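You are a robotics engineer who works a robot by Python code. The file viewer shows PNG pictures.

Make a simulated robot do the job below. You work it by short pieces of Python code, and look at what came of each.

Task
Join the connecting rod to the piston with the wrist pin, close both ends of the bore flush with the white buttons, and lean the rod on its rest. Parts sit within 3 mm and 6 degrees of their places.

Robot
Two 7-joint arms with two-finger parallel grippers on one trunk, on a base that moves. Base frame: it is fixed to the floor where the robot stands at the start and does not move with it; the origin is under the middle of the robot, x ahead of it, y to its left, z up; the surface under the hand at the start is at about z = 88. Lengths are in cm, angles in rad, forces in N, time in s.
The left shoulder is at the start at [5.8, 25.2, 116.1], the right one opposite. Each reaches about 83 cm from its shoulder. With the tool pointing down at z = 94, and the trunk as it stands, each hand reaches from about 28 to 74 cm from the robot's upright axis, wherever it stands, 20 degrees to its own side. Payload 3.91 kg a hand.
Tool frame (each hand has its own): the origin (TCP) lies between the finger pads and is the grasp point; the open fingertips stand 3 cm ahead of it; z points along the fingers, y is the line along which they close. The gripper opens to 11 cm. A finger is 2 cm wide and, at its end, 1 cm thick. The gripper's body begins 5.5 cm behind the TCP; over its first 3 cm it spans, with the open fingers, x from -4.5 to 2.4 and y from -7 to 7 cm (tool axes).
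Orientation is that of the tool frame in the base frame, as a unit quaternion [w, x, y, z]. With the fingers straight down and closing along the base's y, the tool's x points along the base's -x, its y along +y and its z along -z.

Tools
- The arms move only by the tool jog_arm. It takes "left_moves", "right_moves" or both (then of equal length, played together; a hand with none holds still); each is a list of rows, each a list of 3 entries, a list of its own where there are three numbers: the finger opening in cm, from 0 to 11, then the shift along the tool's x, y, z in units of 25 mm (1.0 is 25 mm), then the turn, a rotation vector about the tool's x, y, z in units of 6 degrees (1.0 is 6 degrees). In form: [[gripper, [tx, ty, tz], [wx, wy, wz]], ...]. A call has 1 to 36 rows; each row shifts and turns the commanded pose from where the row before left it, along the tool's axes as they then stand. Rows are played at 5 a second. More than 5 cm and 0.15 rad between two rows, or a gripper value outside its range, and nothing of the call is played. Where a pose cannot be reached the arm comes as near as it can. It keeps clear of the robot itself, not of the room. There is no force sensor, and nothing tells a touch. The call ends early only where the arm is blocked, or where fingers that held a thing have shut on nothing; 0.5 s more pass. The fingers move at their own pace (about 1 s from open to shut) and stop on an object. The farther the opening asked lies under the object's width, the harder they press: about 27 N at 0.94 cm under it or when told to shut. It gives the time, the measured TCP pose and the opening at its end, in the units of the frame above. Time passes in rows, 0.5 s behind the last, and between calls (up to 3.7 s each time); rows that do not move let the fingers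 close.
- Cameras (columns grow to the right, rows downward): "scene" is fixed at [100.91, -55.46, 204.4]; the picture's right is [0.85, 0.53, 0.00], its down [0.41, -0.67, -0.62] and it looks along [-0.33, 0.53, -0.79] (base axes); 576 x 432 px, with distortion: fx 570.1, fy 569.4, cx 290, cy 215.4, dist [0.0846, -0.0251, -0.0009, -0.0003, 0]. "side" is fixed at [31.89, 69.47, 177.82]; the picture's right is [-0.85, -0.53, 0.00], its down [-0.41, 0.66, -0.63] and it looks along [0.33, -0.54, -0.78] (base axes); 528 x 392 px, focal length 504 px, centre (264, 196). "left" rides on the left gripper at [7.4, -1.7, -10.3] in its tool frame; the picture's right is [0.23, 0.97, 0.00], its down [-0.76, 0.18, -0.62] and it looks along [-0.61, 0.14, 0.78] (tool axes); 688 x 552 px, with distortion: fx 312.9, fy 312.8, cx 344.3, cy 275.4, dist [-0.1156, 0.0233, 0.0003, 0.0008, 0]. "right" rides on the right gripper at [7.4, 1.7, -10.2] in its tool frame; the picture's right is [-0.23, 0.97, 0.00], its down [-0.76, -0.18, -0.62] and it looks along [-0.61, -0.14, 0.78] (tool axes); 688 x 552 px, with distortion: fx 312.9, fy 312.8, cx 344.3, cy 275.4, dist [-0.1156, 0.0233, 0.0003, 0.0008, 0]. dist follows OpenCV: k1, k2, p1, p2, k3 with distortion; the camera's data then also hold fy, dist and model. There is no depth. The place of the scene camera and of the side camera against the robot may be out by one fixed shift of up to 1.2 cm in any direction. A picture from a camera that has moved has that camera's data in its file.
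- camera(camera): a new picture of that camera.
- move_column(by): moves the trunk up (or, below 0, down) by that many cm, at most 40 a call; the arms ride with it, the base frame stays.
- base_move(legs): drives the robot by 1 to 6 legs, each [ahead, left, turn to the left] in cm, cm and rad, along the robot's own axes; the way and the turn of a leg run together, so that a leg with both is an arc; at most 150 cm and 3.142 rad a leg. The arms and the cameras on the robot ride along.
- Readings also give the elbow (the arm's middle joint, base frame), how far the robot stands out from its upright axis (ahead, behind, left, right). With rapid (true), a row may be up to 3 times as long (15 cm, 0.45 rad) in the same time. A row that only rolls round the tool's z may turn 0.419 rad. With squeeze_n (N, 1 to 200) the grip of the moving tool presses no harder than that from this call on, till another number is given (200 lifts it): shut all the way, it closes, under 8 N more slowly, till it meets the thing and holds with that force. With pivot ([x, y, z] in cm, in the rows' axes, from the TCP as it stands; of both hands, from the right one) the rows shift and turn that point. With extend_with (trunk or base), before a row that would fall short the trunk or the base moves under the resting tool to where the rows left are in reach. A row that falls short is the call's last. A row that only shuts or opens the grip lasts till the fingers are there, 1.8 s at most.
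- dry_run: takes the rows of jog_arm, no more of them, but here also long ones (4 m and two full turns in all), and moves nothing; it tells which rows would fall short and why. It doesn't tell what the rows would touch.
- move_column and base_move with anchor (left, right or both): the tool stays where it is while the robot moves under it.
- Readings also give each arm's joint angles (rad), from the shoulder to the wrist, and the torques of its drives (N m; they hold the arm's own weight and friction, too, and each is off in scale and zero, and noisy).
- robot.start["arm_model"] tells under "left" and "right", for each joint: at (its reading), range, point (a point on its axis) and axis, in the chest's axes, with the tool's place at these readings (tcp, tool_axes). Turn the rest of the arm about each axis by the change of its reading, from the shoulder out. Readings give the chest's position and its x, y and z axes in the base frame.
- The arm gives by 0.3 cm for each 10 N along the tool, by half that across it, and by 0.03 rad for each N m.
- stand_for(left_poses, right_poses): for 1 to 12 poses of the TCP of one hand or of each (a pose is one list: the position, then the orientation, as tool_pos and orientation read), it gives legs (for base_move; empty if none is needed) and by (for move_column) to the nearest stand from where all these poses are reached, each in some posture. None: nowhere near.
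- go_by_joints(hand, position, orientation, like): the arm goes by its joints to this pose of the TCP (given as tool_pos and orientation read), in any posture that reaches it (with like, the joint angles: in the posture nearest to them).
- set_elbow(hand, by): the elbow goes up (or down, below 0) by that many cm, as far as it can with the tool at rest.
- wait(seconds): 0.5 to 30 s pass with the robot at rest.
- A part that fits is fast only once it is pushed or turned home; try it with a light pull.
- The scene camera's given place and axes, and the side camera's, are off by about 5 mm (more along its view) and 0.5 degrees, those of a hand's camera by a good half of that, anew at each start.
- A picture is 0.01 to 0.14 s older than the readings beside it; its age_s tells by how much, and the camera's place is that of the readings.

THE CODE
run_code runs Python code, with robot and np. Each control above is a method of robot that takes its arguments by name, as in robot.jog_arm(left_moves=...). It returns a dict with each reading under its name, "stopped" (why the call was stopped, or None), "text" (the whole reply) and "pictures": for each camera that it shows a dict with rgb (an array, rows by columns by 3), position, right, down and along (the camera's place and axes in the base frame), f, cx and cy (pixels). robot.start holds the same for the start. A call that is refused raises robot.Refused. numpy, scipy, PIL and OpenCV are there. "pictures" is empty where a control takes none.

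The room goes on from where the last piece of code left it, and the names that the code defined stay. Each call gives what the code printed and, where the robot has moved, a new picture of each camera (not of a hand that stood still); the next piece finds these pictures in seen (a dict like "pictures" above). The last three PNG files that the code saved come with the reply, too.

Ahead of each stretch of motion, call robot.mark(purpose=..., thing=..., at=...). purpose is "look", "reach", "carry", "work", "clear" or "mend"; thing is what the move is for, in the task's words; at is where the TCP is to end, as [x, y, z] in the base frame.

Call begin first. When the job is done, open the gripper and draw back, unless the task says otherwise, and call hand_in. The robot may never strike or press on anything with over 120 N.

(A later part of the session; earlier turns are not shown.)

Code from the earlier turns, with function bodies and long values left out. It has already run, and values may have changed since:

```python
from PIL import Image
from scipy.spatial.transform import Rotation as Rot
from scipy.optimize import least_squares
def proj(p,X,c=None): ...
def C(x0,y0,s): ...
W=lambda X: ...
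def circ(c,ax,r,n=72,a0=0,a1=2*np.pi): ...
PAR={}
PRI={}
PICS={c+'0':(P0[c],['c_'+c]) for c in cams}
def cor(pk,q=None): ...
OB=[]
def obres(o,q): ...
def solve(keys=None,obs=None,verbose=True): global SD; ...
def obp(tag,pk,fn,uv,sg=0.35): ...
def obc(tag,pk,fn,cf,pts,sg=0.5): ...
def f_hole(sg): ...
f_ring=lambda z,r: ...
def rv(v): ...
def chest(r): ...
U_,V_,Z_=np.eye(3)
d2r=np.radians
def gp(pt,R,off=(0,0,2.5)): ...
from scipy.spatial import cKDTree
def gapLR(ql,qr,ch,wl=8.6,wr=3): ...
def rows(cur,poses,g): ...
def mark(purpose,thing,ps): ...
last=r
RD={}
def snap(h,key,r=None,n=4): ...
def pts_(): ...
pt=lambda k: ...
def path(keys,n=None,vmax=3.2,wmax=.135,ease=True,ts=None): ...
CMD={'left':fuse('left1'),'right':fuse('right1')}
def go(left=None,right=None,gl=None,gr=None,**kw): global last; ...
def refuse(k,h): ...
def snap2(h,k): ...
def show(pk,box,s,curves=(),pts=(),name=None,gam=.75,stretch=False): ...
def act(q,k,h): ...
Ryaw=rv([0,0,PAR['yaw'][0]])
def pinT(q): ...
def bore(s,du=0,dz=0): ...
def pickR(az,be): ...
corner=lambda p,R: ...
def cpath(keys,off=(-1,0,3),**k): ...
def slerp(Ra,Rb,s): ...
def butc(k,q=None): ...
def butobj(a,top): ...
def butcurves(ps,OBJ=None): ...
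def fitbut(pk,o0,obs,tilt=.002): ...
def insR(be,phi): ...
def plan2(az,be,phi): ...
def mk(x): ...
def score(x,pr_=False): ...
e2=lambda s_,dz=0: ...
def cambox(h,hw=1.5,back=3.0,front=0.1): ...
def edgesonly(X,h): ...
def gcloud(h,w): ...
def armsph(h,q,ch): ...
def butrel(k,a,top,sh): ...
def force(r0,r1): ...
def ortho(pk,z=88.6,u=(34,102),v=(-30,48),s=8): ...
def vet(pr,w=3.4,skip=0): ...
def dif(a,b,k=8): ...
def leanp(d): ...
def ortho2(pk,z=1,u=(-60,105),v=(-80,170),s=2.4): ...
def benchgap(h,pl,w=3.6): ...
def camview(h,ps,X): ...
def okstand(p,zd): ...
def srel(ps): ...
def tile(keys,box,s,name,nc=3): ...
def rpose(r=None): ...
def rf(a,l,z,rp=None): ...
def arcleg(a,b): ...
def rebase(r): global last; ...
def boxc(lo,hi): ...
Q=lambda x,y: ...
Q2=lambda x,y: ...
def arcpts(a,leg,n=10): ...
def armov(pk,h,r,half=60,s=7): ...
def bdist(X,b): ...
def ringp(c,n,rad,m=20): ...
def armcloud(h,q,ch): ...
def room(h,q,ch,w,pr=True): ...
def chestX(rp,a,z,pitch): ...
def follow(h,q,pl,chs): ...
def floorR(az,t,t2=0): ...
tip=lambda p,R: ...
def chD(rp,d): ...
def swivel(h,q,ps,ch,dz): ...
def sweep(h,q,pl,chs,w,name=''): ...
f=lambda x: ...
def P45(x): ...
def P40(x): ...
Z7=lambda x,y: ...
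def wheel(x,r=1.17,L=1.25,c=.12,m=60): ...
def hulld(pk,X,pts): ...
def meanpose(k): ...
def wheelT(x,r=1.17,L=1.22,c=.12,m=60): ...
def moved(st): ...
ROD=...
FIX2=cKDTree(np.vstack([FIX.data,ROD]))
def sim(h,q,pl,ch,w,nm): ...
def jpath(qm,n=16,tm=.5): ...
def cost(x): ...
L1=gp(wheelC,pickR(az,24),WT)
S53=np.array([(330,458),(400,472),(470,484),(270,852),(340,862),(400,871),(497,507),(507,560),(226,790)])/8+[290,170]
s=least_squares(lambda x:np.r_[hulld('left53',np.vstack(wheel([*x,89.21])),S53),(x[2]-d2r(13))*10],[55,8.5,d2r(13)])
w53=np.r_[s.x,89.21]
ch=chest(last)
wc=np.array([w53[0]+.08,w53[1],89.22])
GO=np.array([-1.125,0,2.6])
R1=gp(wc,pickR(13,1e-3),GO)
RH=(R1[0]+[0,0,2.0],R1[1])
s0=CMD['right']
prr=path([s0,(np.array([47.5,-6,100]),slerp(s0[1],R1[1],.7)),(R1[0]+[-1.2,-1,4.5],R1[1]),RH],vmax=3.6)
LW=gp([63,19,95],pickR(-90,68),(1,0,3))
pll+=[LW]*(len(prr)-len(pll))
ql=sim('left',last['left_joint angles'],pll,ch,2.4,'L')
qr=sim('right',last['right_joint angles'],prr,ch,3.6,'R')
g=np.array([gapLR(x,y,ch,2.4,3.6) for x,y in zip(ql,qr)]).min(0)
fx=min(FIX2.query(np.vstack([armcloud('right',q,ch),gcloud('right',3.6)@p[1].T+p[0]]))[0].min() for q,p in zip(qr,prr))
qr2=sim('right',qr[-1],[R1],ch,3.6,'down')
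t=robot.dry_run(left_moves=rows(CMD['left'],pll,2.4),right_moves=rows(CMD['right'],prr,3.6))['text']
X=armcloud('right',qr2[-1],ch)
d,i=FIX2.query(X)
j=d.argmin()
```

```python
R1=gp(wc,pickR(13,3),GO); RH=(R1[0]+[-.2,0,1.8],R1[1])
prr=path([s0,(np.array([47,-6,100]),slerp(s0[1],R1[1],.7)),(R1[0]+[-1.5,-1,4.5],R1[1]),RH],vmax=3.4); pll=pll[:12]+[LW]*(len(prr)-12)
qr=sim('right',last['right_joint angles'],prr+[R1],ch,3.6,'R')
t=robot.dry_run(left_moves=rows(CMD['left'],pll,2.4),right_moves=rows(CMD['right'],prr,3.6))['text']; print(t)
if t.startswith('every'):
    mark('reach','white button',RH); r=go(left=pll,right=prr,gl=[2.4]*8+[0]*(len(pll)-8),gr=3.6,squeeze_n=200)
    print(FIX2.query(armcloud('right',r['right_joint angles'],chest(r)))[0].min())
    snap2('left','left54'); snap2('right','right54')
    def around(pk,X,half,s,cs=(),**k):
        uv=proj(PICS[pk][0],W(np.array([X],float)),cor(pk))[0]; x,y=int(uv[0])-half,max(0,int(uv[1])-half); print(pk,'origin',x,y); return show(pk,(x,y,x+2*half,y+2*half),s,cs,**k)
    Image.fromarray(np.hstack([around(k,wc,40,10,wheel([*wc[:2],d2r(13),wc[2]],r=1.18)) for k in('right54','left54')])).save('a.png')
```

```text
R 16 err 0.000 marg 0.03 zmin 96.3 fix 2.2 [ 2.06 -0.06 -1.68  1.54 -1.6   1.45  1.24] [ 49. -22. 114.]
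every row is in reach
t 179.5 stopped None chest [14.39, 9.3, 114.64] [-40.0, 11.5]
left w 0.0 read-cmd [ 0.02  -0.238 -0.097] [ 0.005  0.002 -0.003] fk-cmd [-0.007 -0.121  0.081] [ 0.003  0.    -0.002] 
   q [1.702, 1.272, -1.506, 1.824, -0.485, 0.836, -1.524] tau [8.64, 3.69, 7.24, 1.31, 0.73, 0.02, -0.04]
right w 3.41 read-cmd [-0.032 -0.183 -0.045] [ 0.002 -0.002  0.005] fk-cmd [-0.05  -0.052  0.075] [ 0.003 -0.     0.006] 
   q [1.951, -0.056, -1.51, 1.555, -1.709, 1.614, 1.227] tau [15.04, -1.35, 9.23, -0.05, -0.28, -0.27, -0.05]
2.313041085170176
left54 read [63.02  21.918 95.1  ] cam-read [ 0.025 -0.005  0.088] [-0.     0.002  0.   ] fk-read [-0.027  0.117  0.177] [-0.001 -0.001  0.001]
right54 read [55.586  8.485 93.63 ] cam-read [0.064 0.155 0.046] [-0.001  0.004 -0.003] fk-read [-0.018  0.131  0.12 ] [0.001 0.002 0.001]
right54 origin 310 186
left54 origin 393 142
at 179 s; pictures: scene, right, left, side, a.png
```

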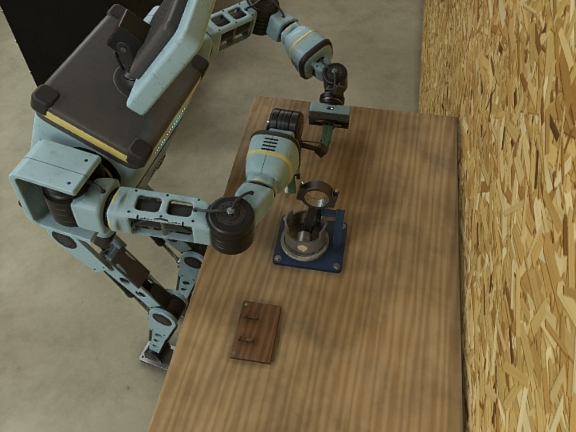

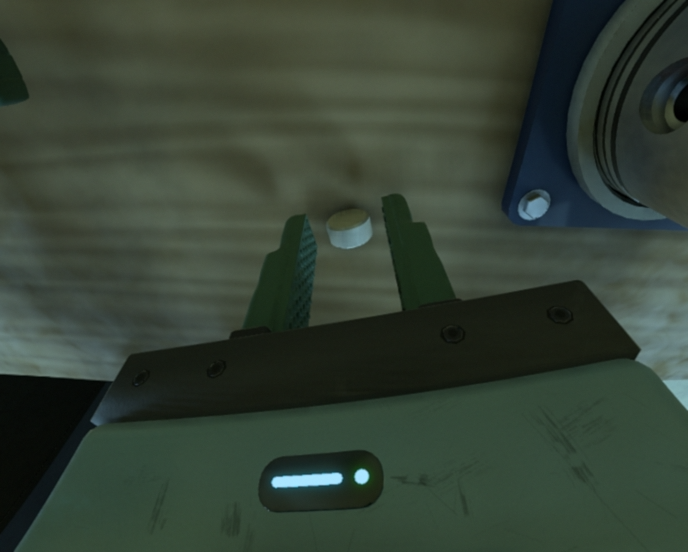

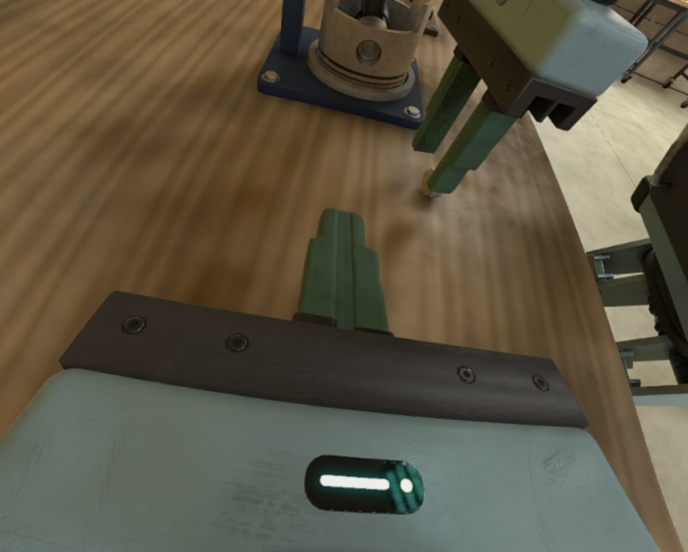

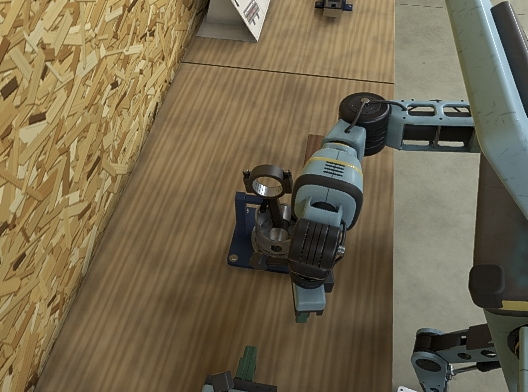

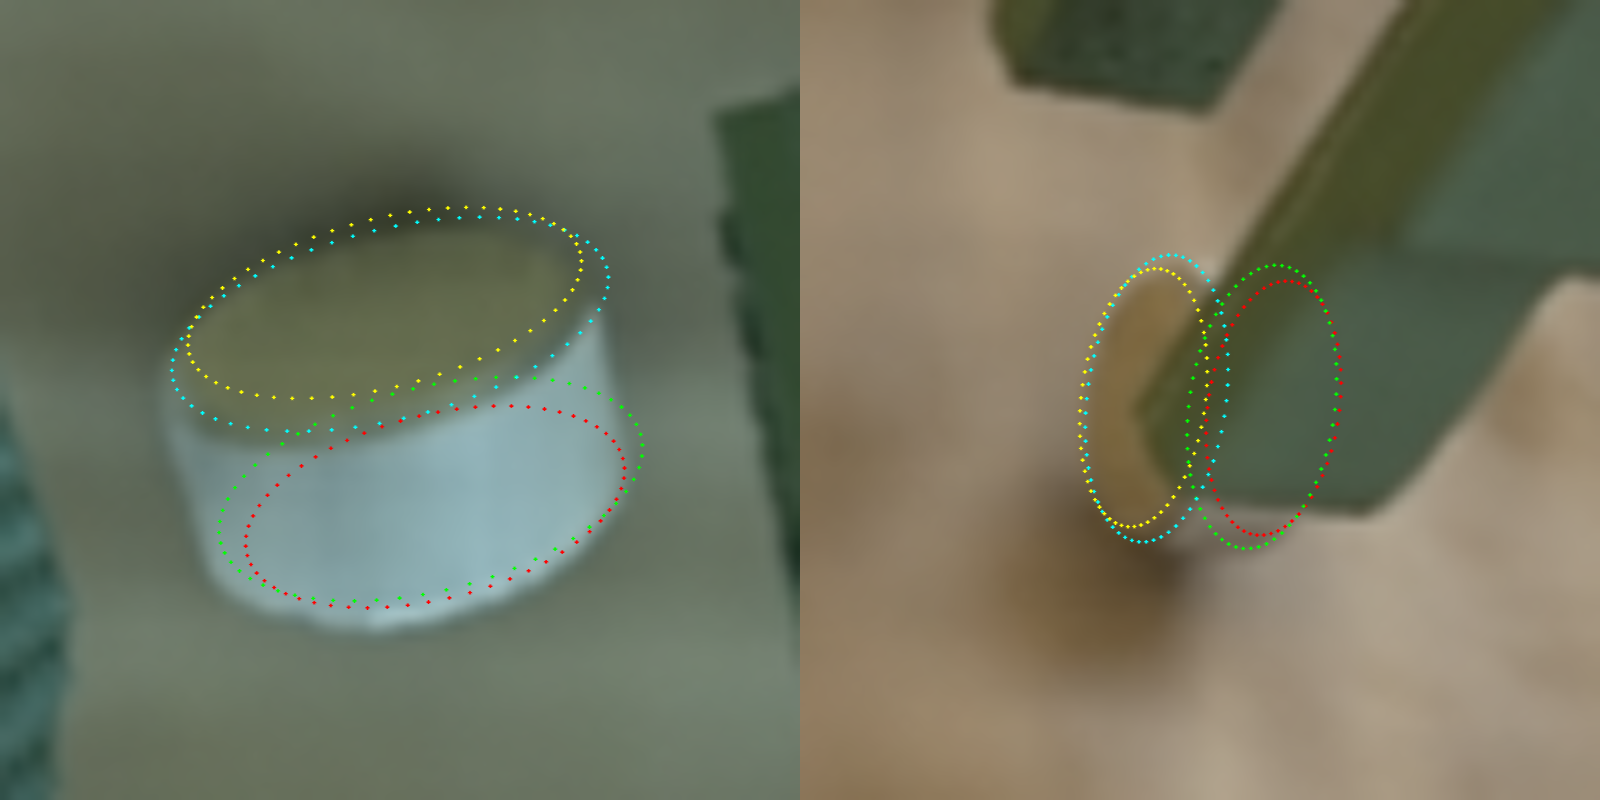

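```python
S54=np.array([(170,440),(190,520),(215,590),(280,618),(370,632),(470,615),(560,565),(620,500),(612,380)])/10+[310,186]
E54=np.array([(215,440),(280,450),(380,435),(470,403),(550,360)])/10+[310,186]; T54=np.array([(300,265),(380,238),(470,228)])/10+[310,186]
fw_=lambda x:wheel([*x,89.22],r=1.18)
s=least_squares(lambda x:np.r_[hulld('right54',np.vstack(fw_(x)),S54),hulld('right54',fw_(x)[2],E54),hulld('right54',fw_(x)[3],T54)],[*wc[:2],d2r(13)]); print(s.x,np.degrees(s.x[2]),wc,s.fun.round(1))
pm,Rm=RD['right54']['pose']; pcmd,Rcmd=CMD['right']; dR=Rcmd@Rm.T; dp=(pcmd+Rcmd@GO)-(pm+Rm@GO); print(dp,Rot.from_matrix(dR).as_rotvec())
azw=(np.degrees(s.x[2])+13)/2; R1=gp(np.r_[s.x[:2],89.22]+dp,pickR(azw,3),GO); print(R1[0]-pcmd)
pl=[(R1[0]+[0,0,.8],R1[1]),(R1[0]+[0,0,.2],R1[1]),R1,R1,R1]
mark('reach','white button',R1); r=go(right=pl,gr=[3.6]*4+[0],squeeze_n=7.5)
snap2('left','left55'); snap2('right','right55')
def wheelR(x,r=1.18,L=1.25,c=.12,m=60):
    a=rv([0,x[3],x[4]])@[np.cos(d2r(3)),0,np.sin(d2r(3))]; C0=np.array(x[:3]); return [ringp(C0+a*s,a,rr,m) for s,rr in((-L/2,r-c),(-L/2+c,r),(L/2-c,r),(L/2,r-c))]
pm,Rm=RD['right55']['pose']
Image.fromarray(np.hstack([show('right55T',(310,200,390,280),10,wheelR([*GO,0,0])),around('left55',wc,40,10,[c@Rm.T+pm for c in wheelR([*GO,0,0])])])).save('a.png')
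```

```text
[54.73   8.527  0.234] 13.429388340134592 [54.856  8.446 89.22 ] [-0.1  0.4  0.6  0.   0.4  0.7  0.3  0.3  0.3 -0.6 -0.4 -0.7 -0.8 -0.3 -0.7 -0.3  0. ]
[ 0.015  0.087 -0.009] [-0.002  0.    -0.004]
[ 0.088  0.171 -1.809]
t 181.3 stopped None chest [14.39, 9.3, 114.64] [-40.0, 11.5]
left w 0.0 read-cmd [ 0.01  -0.234 -0.107] [ 0.005  0.002 -0.003] fk-cmd [-0.008 -0.121  0.079] [ 0.003  0.001 -0.002] 
   q [1.702, 1.272, -1.506, 1.824, -0.485, 0.836, -1.524] tau [8.43, 3.23, 7.16, 1.32, 0.73, 0.05, -0.04]
right w 2.26 read-cmd [-0.017 -0.18   0.034] [ 0.002 -0.     0.001] fk-cmd [-0.022 -0.148  0.086] [ 0.001 -0.002  0.002] 
   q [1.925, -0.059, -1.536, 1.545, -1.737, 1.59, 1.223] tau [15.03, -2.0, 9.41, -0.17, -0.18, -0.14, -0.09]
left55 read [63.01  21.922 95.09 ] cam-read [0.038 0.002 0.087] [-0.     0.002  0.   ] fk-read [-0.018  0.113  0.186] [-0.001 -0.001  0.001]
right55 read [55.689  8.659 91.9  ] cam-read [-0.073  0.231  0.018] [ 0.002  0.    -0.004] fk-read [-0.005  0.032  0.052] [-0.001 -0.002  0.001]
left55 origin 393 142
at 181 s; pictures: scene, right, side, a.png
```

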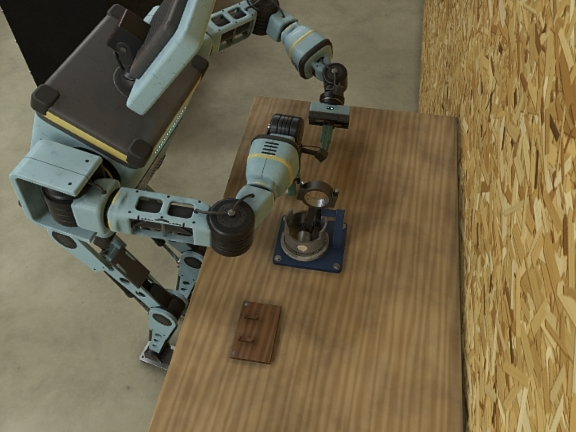

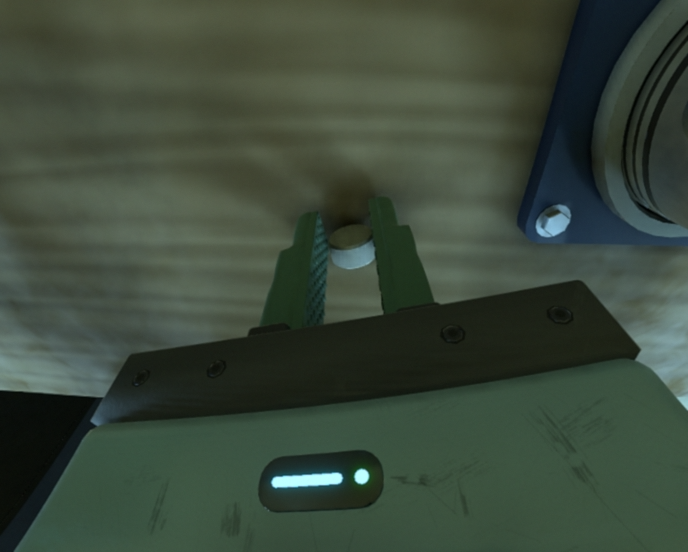

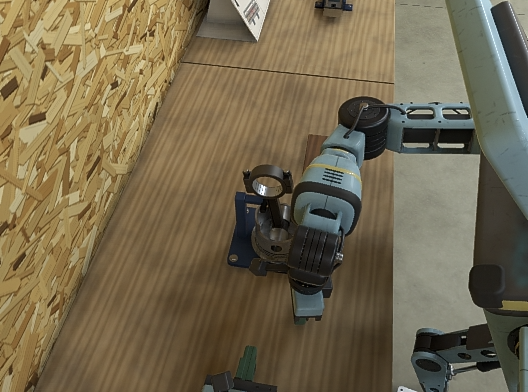

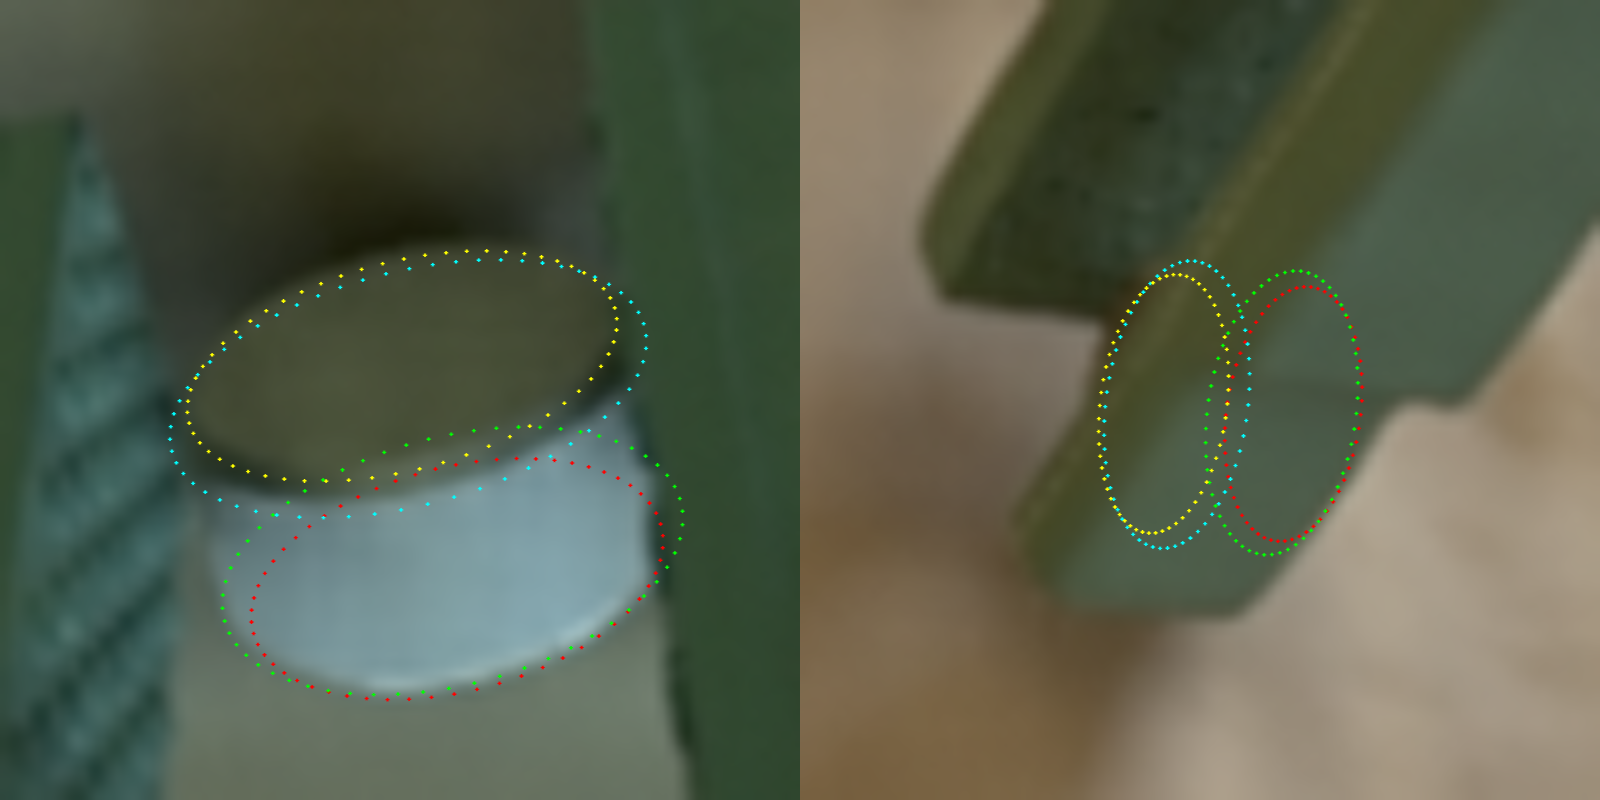

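```python
ch=chest(last); RI=insR(93,45); ax_=np.array([np.cos(d2r(3)),0,np.sin(d2r(3))]); print(RI@ax_)
GO=np.array([-1.08,-.03,2.6])
RP=lambda s,du=0,dz=0:gp(bore(s-.625,du,dz),RI,GO)          # s: outer face of the button
RL=Ryaw@pickR(-90,74); LP=lambda s,du=1.3,dz=-.35:gp(bore(s,du,dz),RL,(1,0,3))
R1=CMD['right']; prr=cpath([R1,(R1[0]+[0,-.2,1.5],slerp(R1[1],RI,.05)),gp(bore(10,-3,0),slerp(R1[1],RI,.8),GO),RP(7.3)],off=GO)
n=len(prr); pll=[LW]*(n-7)+path([LW,LP(13.5,1.6,-.2)],n=7)
ql=sim('left',last['left_joint angles'],pll,ch,0,'L'); qr=sim('right',last['right_joint angles'],prr,ch,2.3,'R'); g=np.array([gapLR(x,y,ch,0,2.3) for x,y in zip(ql,qr)]).min(0); print(g)
t=robot.dry_run(left_moves=rows(CMD['left'],pll+[LP(9),LP(5)],0),right_moves=rows(CMD['right'],prr+[RP(6),RP(5.6)],0))['text']; print(t)
fx=min(FIX2.query(np.vstack([armcloud('right',q,ch),gcloud('right',2.3)@p[1].T+p[0]]))[0].min() for q,p in zip(qr,prr)); print(fx)
if t.startswith('every') and g[0]>2 and fx>1.3:
    mark('carry','white button',prr[-1]); r=go(left=pll,right=prr,gl=0,gr=0,squeeze_n=12)
    snap2('left','left56'); snap2('right','right56'); pm,Rm=RD['right56']['pose']
    cs=[f_hole(1)(PAR),pts_()]+[c@Rm.T+pm for c in wheelR([*GO,0,0])]
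    Image.fromarray(np.hstack([around(k,bore(6),50,8,cs) for k in('right56','left56')])).save('a.png')
```

```text
[-0.007  1.     0.   ]
L 12 err 0.000 marg 0.67 zmin 90.0 fix 15.6 [ 1.56  0.98 -1.42  1.82 -0.56  0.56 -1.46] [ 45.  51. 104.]
R 12 err 0.000 marg 0.33 zmin 94.6 fix 2.2 [ 2.28  0.17 -1.96  2.05 -2.33  1.3   0.38] [ 47. -29. 121.]
[ 4.82  16.188]
every row is in reach
1.6981584914744179
t 184.2 stopped None chest [14.39, 9.31, 114.64] [-40.0, 11.5]
left w 0.0 read-cmd [ 0.058 -0.023 -0.021] [-0.001  0.001 -0.003] fk-cmd [ 0.004 -0.112  0.115] [-0.    -0.    -0.003] 
   q [1.655, 0.981, -1.548, 1.819, -0.442, 0.538, -1.557] tau [10.01, 2.47, 7.27, 1.97, 0.56, 0.12, -0.07]
right w 2.25 read-cmd [-0.072 -0.147  0.048] [ 0.     0.003 -0.001] fk-cmd [-0.076 -0.14   0.222] [-0.001  0.003 -0.001] 
   q [2.236, 0.192, -1.913, 2.059, -2.346, 1.344, 0.332] tau [13.55, 0.71, 8.32, -1.31, -0.83, -0.06, -0.08]
left56 read [63.521  9.065 92.68 ] cam-read [ 0.025 -0.119  0.004] [ 0.004  0.003 -0.   ] fk-read [-0.054 -0.089  0.135] [ 0.001 -0.001  0.   ]
right56 read [60.002 -0.126 94.98 ] cam-read [0.093 0.081 0.031] [ 0.     0.001 -0.003] fk-read [-0.004  0.008  0.174] [-0.001  0.    -0.   ]
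right56 origin 303 204
left56 origin 327 84
at 184 s; pictures: scene, right, left, side, a.png
```

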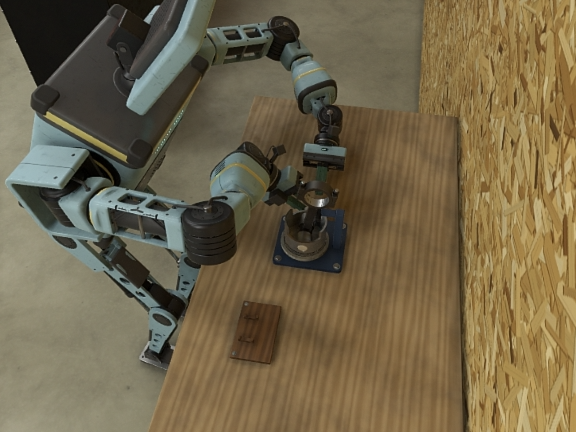

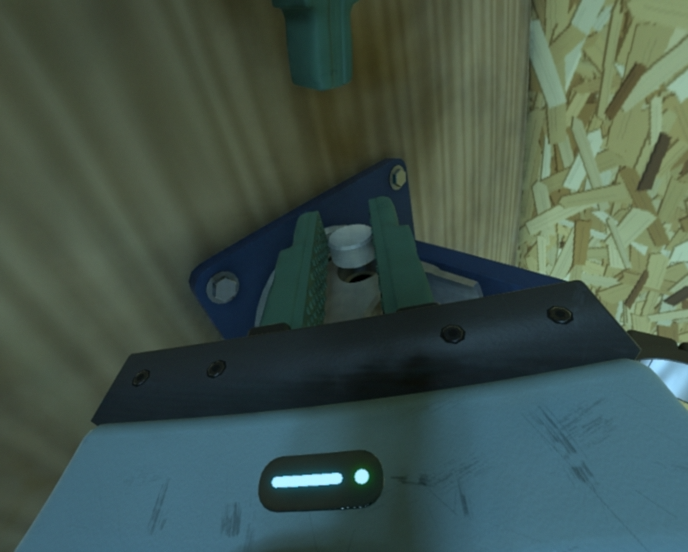

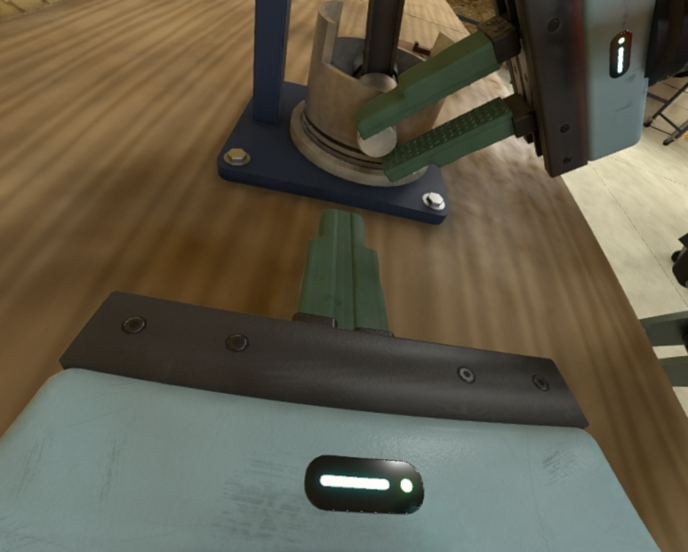

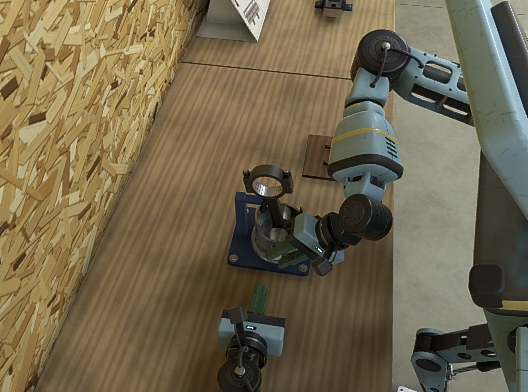

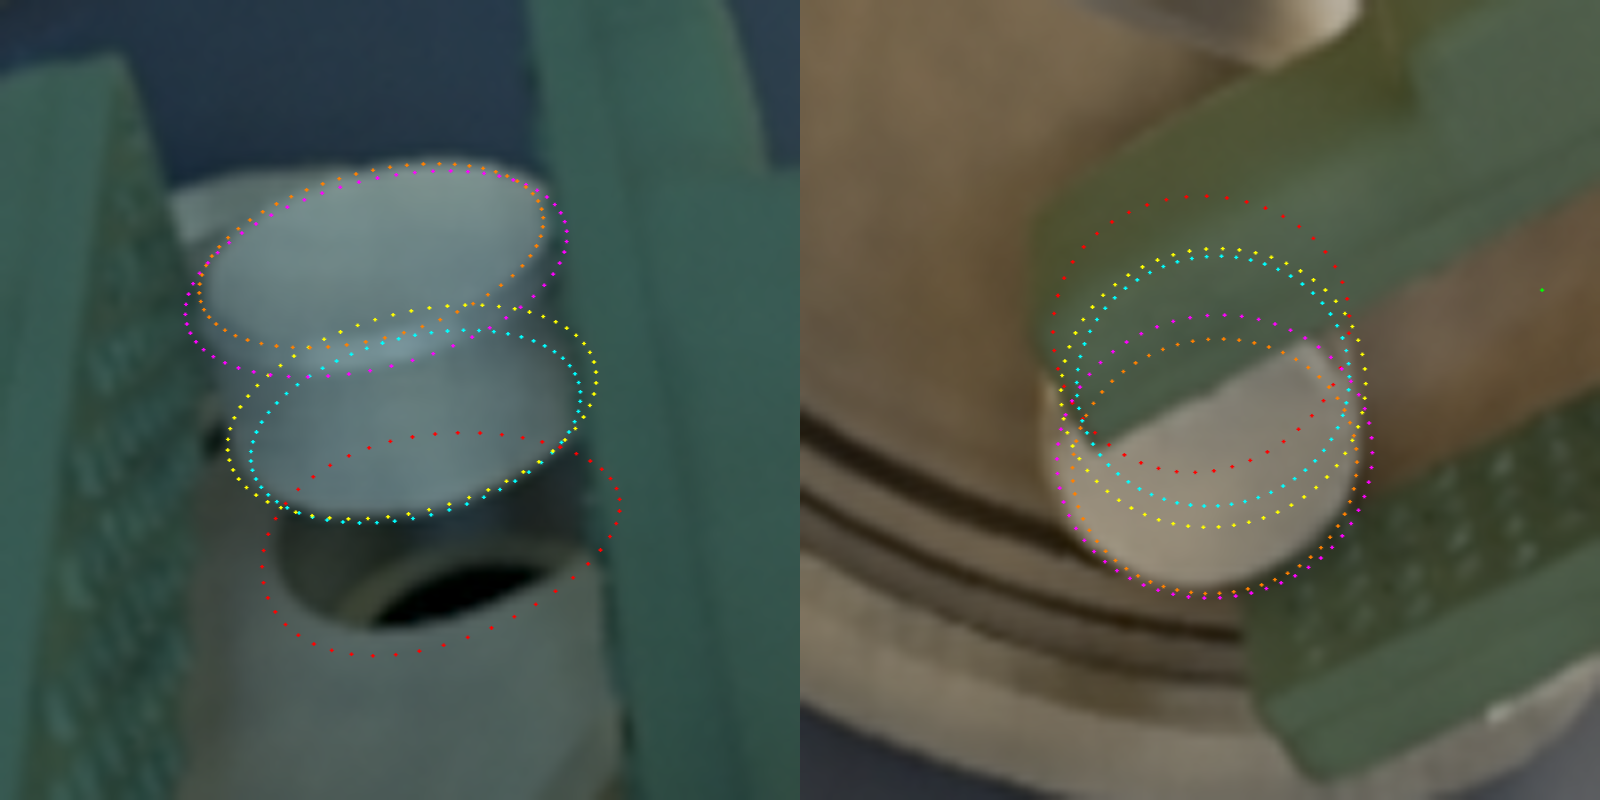

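```python
wash=lambda k:circ(PAR[k],Z_,.82,24)
ims=[around(k,PAR[b],24,12,[PAR[b],wash(b)],stretch=True) for k in('right56','left56') for b in('b_np','b_fp')]
Image.fromarray(np.vstack([np.hstack(ims[:2]),np.hstack(ims[2:])])).save('a.png')
show('left56',(280,0,460,200),6,[f_ring('zl','Rp')(PAR),f_ring('zt','Rp')(PAR),pts_()],name='b.png');
print(sorted(set((o[0]) for o in OB)))
```

```text
right56 origin 199 265
right56 origin 373 155
left56 origin 410 177
left56 origin 214 133
['b1', 'b1b', 'b1t', 'b1tt', 'b2', 'b2b', 'b2t', 'b2tt', 'b3', 'b3b', 'b3t', 'b3tt', 'b_fm', 'b_fp', 'b_nm', 'b_np', 'bi', 'bi+', 'bi-', 'big', 'bil', 'bo', 'bo+', 'bo-', 'but1', 'but2', 'but3', 'eye', 'fe', 'hole+', 'hole-', 'low', 'lowi', 'pi', 'pin_m', 'pin_p', 'po', 'po2', 'rod1', 'rod2', 'rod3', 'sbi', 'sbi2', 'sbo', 'scr', 'seye', 'sk_nm', 'sk_np', 'small', 'so', 't_nm', 't_np', 'tip', 'top', 'topi', 'zlRi', 'zlRp', 'ztRi', 'ztRp']
at 184 s; pictures: a.png, b.png
```

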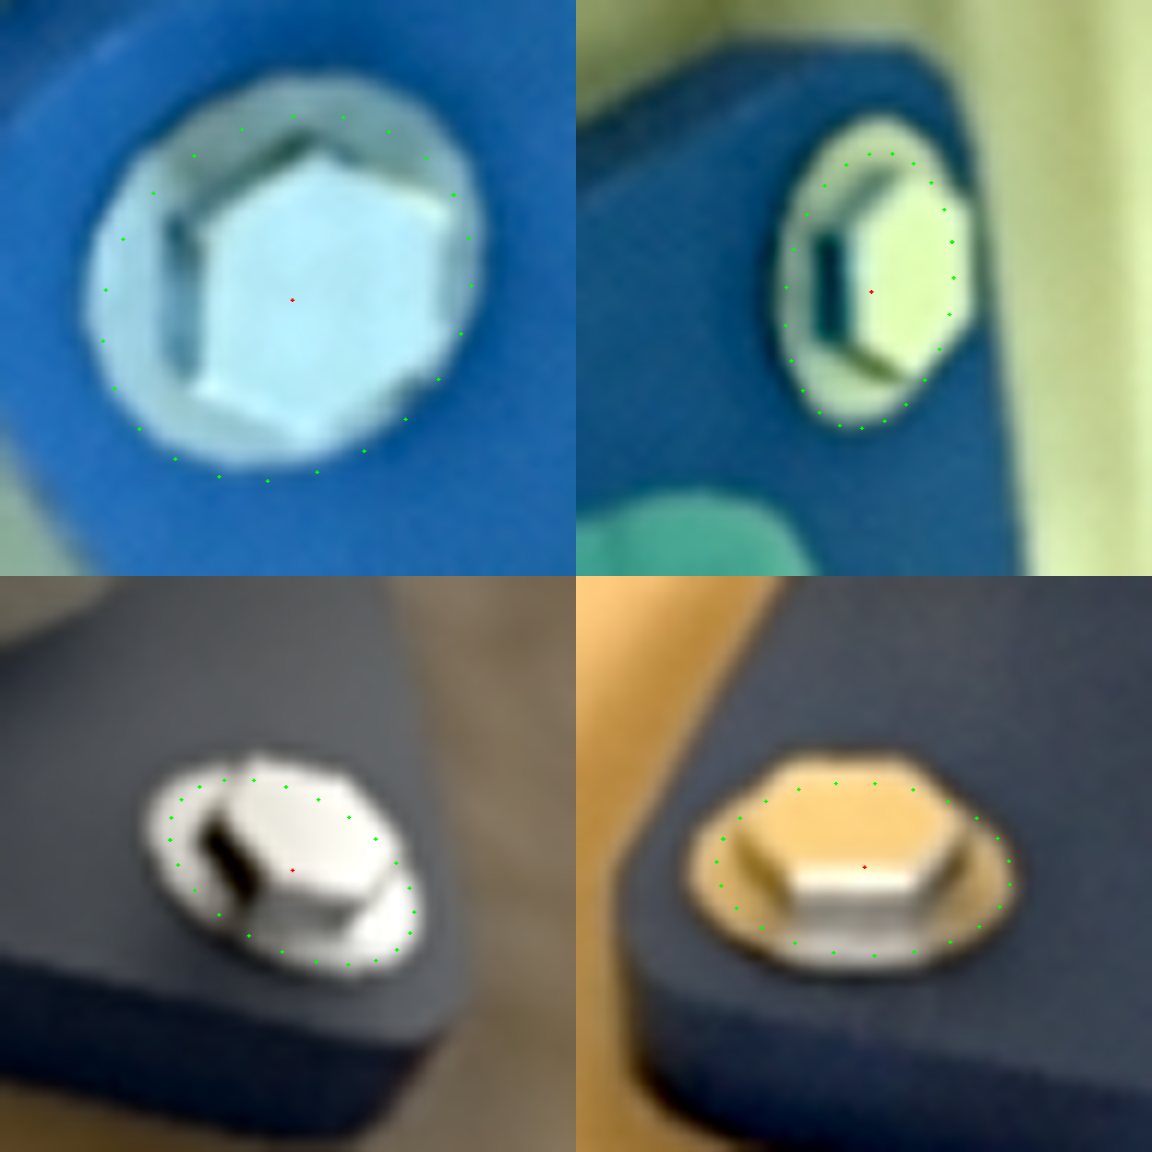

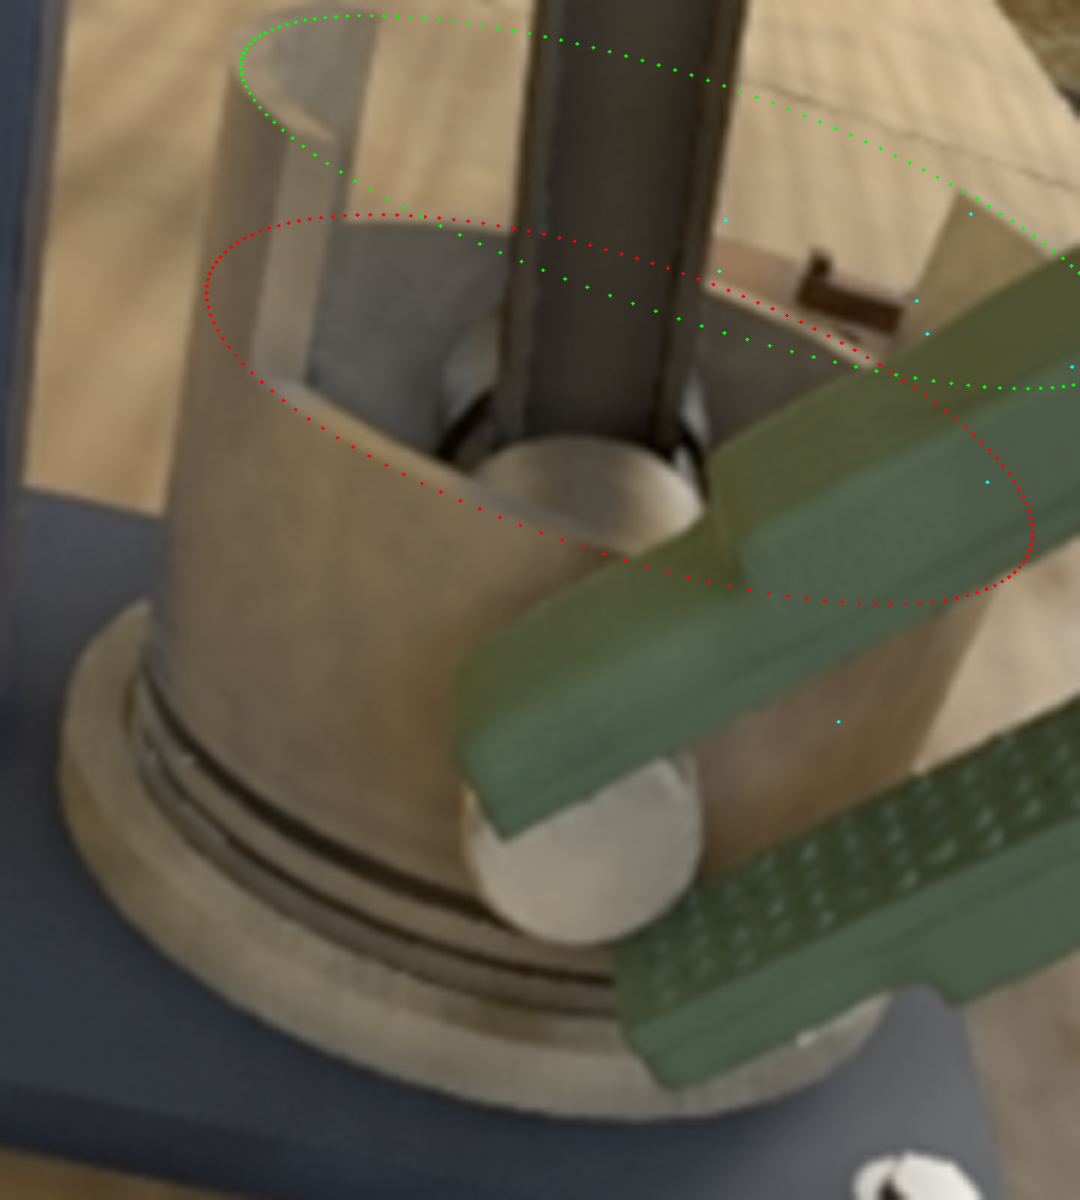

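```python
n0=len(OB)
for k in('right56','left56'): PRI['n_'+k]=(np.zeros(6),np.array([.12]*3+[.003]*3))
obp('b_np','right56',pt('b_np'),(222.75,287.6)); obp('b_fp','right56',pt('b_fp'),(397.3,177.5))
obp('b_np','left56',pt('b_np'),(433.7,201.3)); obp('b_fp','left56',pt('b_fp'),(237.1,157.8))
obc('hole+','right56',f_hole(1),C(303,204,8),[(275,545),(287,585),(325,616),(375,629),(440,622),(500,599),(550,570)])
obc('low','left56',f_ring('zl','Rp'),C(280,0,6),[(370,218),(440,221),(500,228),(740,295),(820,332),(300,410),(400,468),(500,515)],.8)
solve(['n_right56','n_left56'],OB[n0:]); print([np.round(obres(o,PAR),1) for o in OB[n0:]])
SR=np.array([(330,182),(400,162),(460,158),(520,172),(290,505),(350,518),(420,511),(480,493),(540,462),(240,225)])/8+[303,204]
SL=np.array([(1042,420),(1045,470),(1065,520),(1110,562),(1160,583),(1210,586),(1270,568),(1325,520),(1352,460),(1352,400)])/8+[327-100,84]
pa,Ra=act(PAR,'right56','right')
def fb(x):
    X=np.vstack(wheelR(x)); return np.r_[hulld('right56T',X,SR)/.4,hulld('left56',X@Ra.T+pa,SL)/.5,(x-[*GO,0,0])/[.12,.04,.12,.015,.015]]
s=least_squares(fb,[*GO,0,0]); print(s.x,s.fun.round(1)); XB=s.x
rel=lambda X:np.round((Ryaw.T@(X-bore(0)))[[1,0,2]],2)
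def butnow(k):
    pa,Ra=act(PAR,k,'right'); w=wheelR(XB); o=pa+Ra@w[3].mean(0); i=pa+Ra@w[0].mean(0); print(k,'outer s,du,dz',rel(o),'inner',rel(i)); return o,i
def tipnow(k):
    pa,Ra=act(PAR,k,'left'); print(k,'left tip',rel(pa+Ra@[1,0,3]),'cmd',rel(RD[k]['cmd'][0]+RD[k]['cmd'][1]@[1,0,3])); return pa,Ra
butnow('right56'); pl_,Rl_=tipnow('left56')
TIP=np.vstack(boxc([-.98,-1,1],[.98,1,3.02]))[::3]
cs=[f_hole(1)(PAR),TIP@Rl_.T+pl_]+[c@Ra.T+pa for c in wheelR(XB)]
Image.fromarray(np.hstack([around(k,bore(6),50,8,cs) for k in('right56','left56')])).save('a.png'); show('right56',(260,0,380,110),7,cs,name='b.png');
```

```text
rms 0.8172039755905696
n_right56 [-0.071  0.192  0.067 -0.002 -0.003 -0.003] +- [0.057 0.05  0.062 0.003 0.003 0.002]
n_left56 [ 0.023  0.012  0.033 -0.001 -0.    -0.002] +- [0.065 0.053 0.05  0.002 0.002 0.002]
[array([ 0.5, -0.3]), array([ 0.3, -0.5]), array([0.1, 0.1]), array([ 0.1, -0.3]), array([ 1.2,  1. ,  0.6,  0.1, -0.1,  0.1,  0.2]), array([-0.6, -0.5, -0.3,  0.2,  0.2, -0.8, -0.9, -0.5])]
[-1.137  0.017  2.723  0.005 -0.006] [-0.6  0.2  0.5  0.5  1.2  0.9 -0.3 -0.7 -0.2  1.5  0.6 -0.1 -0.5 -0.8 -0.5 -0.3 -0.6 -1.1 -0.6  0.  -0.5  1.2  1.   0.3 -0.4]
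right56 outer s,du,dz [ 6.97 -0.01  0.04] inner [5.72 0.   0.04]
left56 left tip [13.39  1.6  -0.19] cmd [13.5  1.6 -0.2]
right56 origin 304 201
left56 origin 326 84
at 184 s; pictures: a.png, b.png
```

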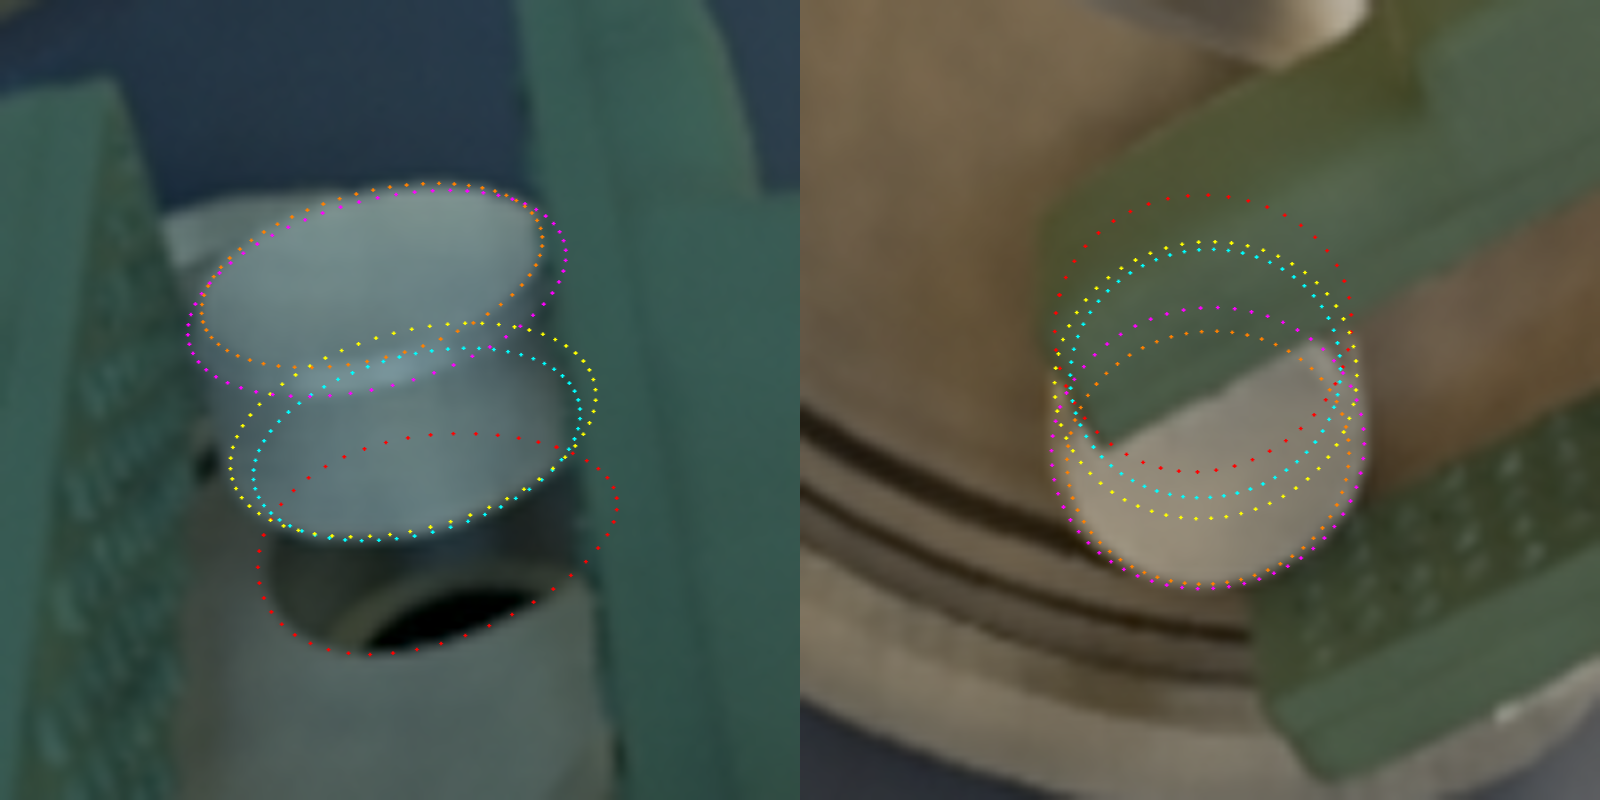

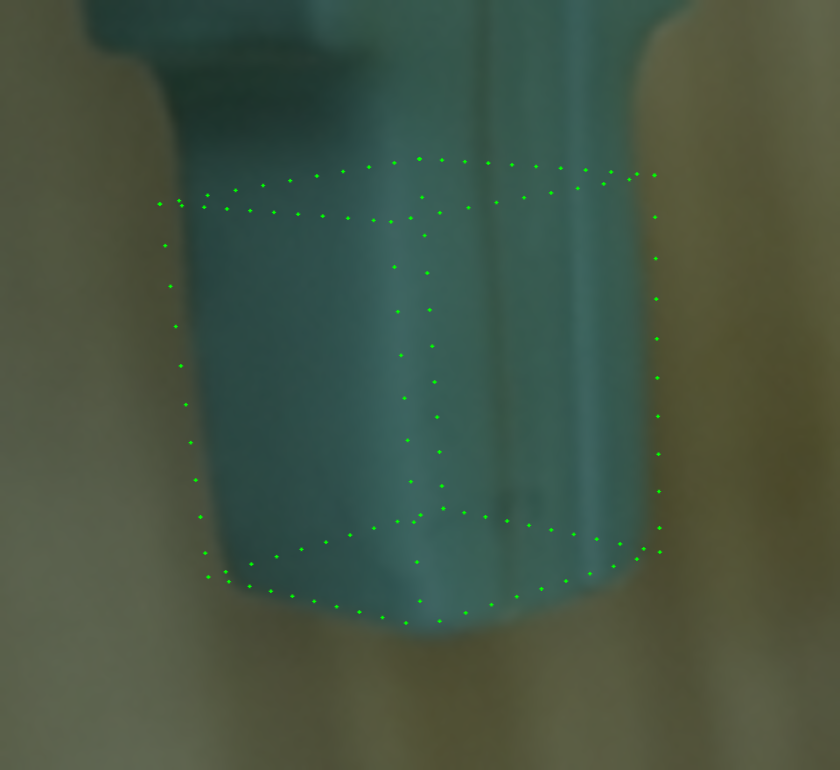

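```python
def fing(w,ps,d=.1):
    c=[]
    for s_ in(1,-1):
        for t_,z0,z1 in((1,1,3.02),(1.5,-3,1)):
            lo,hi=sorted([s_*w/2,s_*(w/2+t_)]); c+=boxc([-1,lo,z0],[1,hi,z1])
    return np.vstack(c)@ps[1].T+ps[0]
Rin=(pa+Ryaw@[0,5.65-6.97,0],Ra)
for du,dz in((1.3,-.35),(1.1,-.35),(1.0,-.3),(1.1,-.25)):
    print(du,dz,[round(cKDTree(fing(w,Rin)).query(fing(0,LP(s_,du,dz)))[0].min(),2) for w,s_ in((2.25,7),(2.25,6),(2.25,5.3),(2.9,5.0))])
prr=[RP(s_) for s_ in(7.1,6.85,6.68,6.55,6.42,6.28,6.13,6.0)]
pll=path([CMD['left'],LP(8.5,1.1,-.33),LP(6.3,1.1,-.33)],ts=[0,4,8],n=8)
mark('work','white button',prr[-1]); r=go(left=pll,right=prr,gl=0,gr=0)
snap2('left','left57'); snap2('right','right57')
def regist(kr,kl,ref=('right56','left56')):
    ims=[around(k,PAR[b],24,8,[PAR[b],wash(b)],stretch=True) for k in(kr,kl) for b in('b_np','b_fp')]
    Image.fromarray(np.hstack(ims)).save('b.png')
regist('right57','left57')
Image.fromarray(np.hstack([show('right57',(300,170,400,280),8),around('left57',bore(5.5),55,8)])).save('a.png')
```

```text
1.3 -0.35 [np.float64(0.97), np.float64(0.78), np.float64(0.5), np.float64(0.65)]
1.1 -0.35 [np.float64(0.77), np.float64(0.71), np.float64(0.44), np.float64(0.52)]
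1.0 -0.3 [np.float64(0.67), np.float64(0.64), np.float64(0.4), np.float64(0.43)]
1.1 -0.25 [np.float64(0.78), np.float64(0.61), np.float64(0.4), np.float64(0.53)]
t 186.2 stopped None chest [14.41, 9.31, 114.64] [-40.0, 11.5]
left w 0.0 read-cmd [ 0.017 -0.064 -0.081] [-0.001  0.001 -0.003] fk-cmd [-0.039 -0.096  0.054] [ 0.001  0.001 -0.003] 
   q [1.7, 0.812, -1.606, 1.806, -0.513, 0.387, -1.452] tau [10.89, 1.49, 7.43, 2.01, 0.32, -0.04, -0.06]
right w 2.25 read-cmd [ 0.011 -0.06  -0.022] [-0.003  0.002  0.001] fk-cmd [-0.075 -0.131  0.152] [-0.001  0.003  0.002] 
   q [2.238, 0.232, -1.922, 2.086, -2.36, 1.333, 0.323] tau [14.08, -0.16, 8.2, -1.28, -0.62, 0.11, -0.07]
left57 read [63.032  1.82  92.49 ] cam-read [-0.179 -0.103  0.046] [ 0.005  0.002 -0.002] fk-read [-0.055 -0.033  0.135] [ 0.002  0.001 -0.   ]
right57 read [60.094 -1.339 94.91 ] cam-read [-0.07  -0.135 -0.064] [ 0.002  0.002 -0.004] fk-read [-0.086 -0.071  0.174] [0.002 0.001 0.001]
right57 origin 188 245
right57 origin 371 138
left57 origin 416 253
left57 origin 167 205
left57 origin 312 145
at 186 s; pictures: scene, right, left, side, b.png, a.png
```

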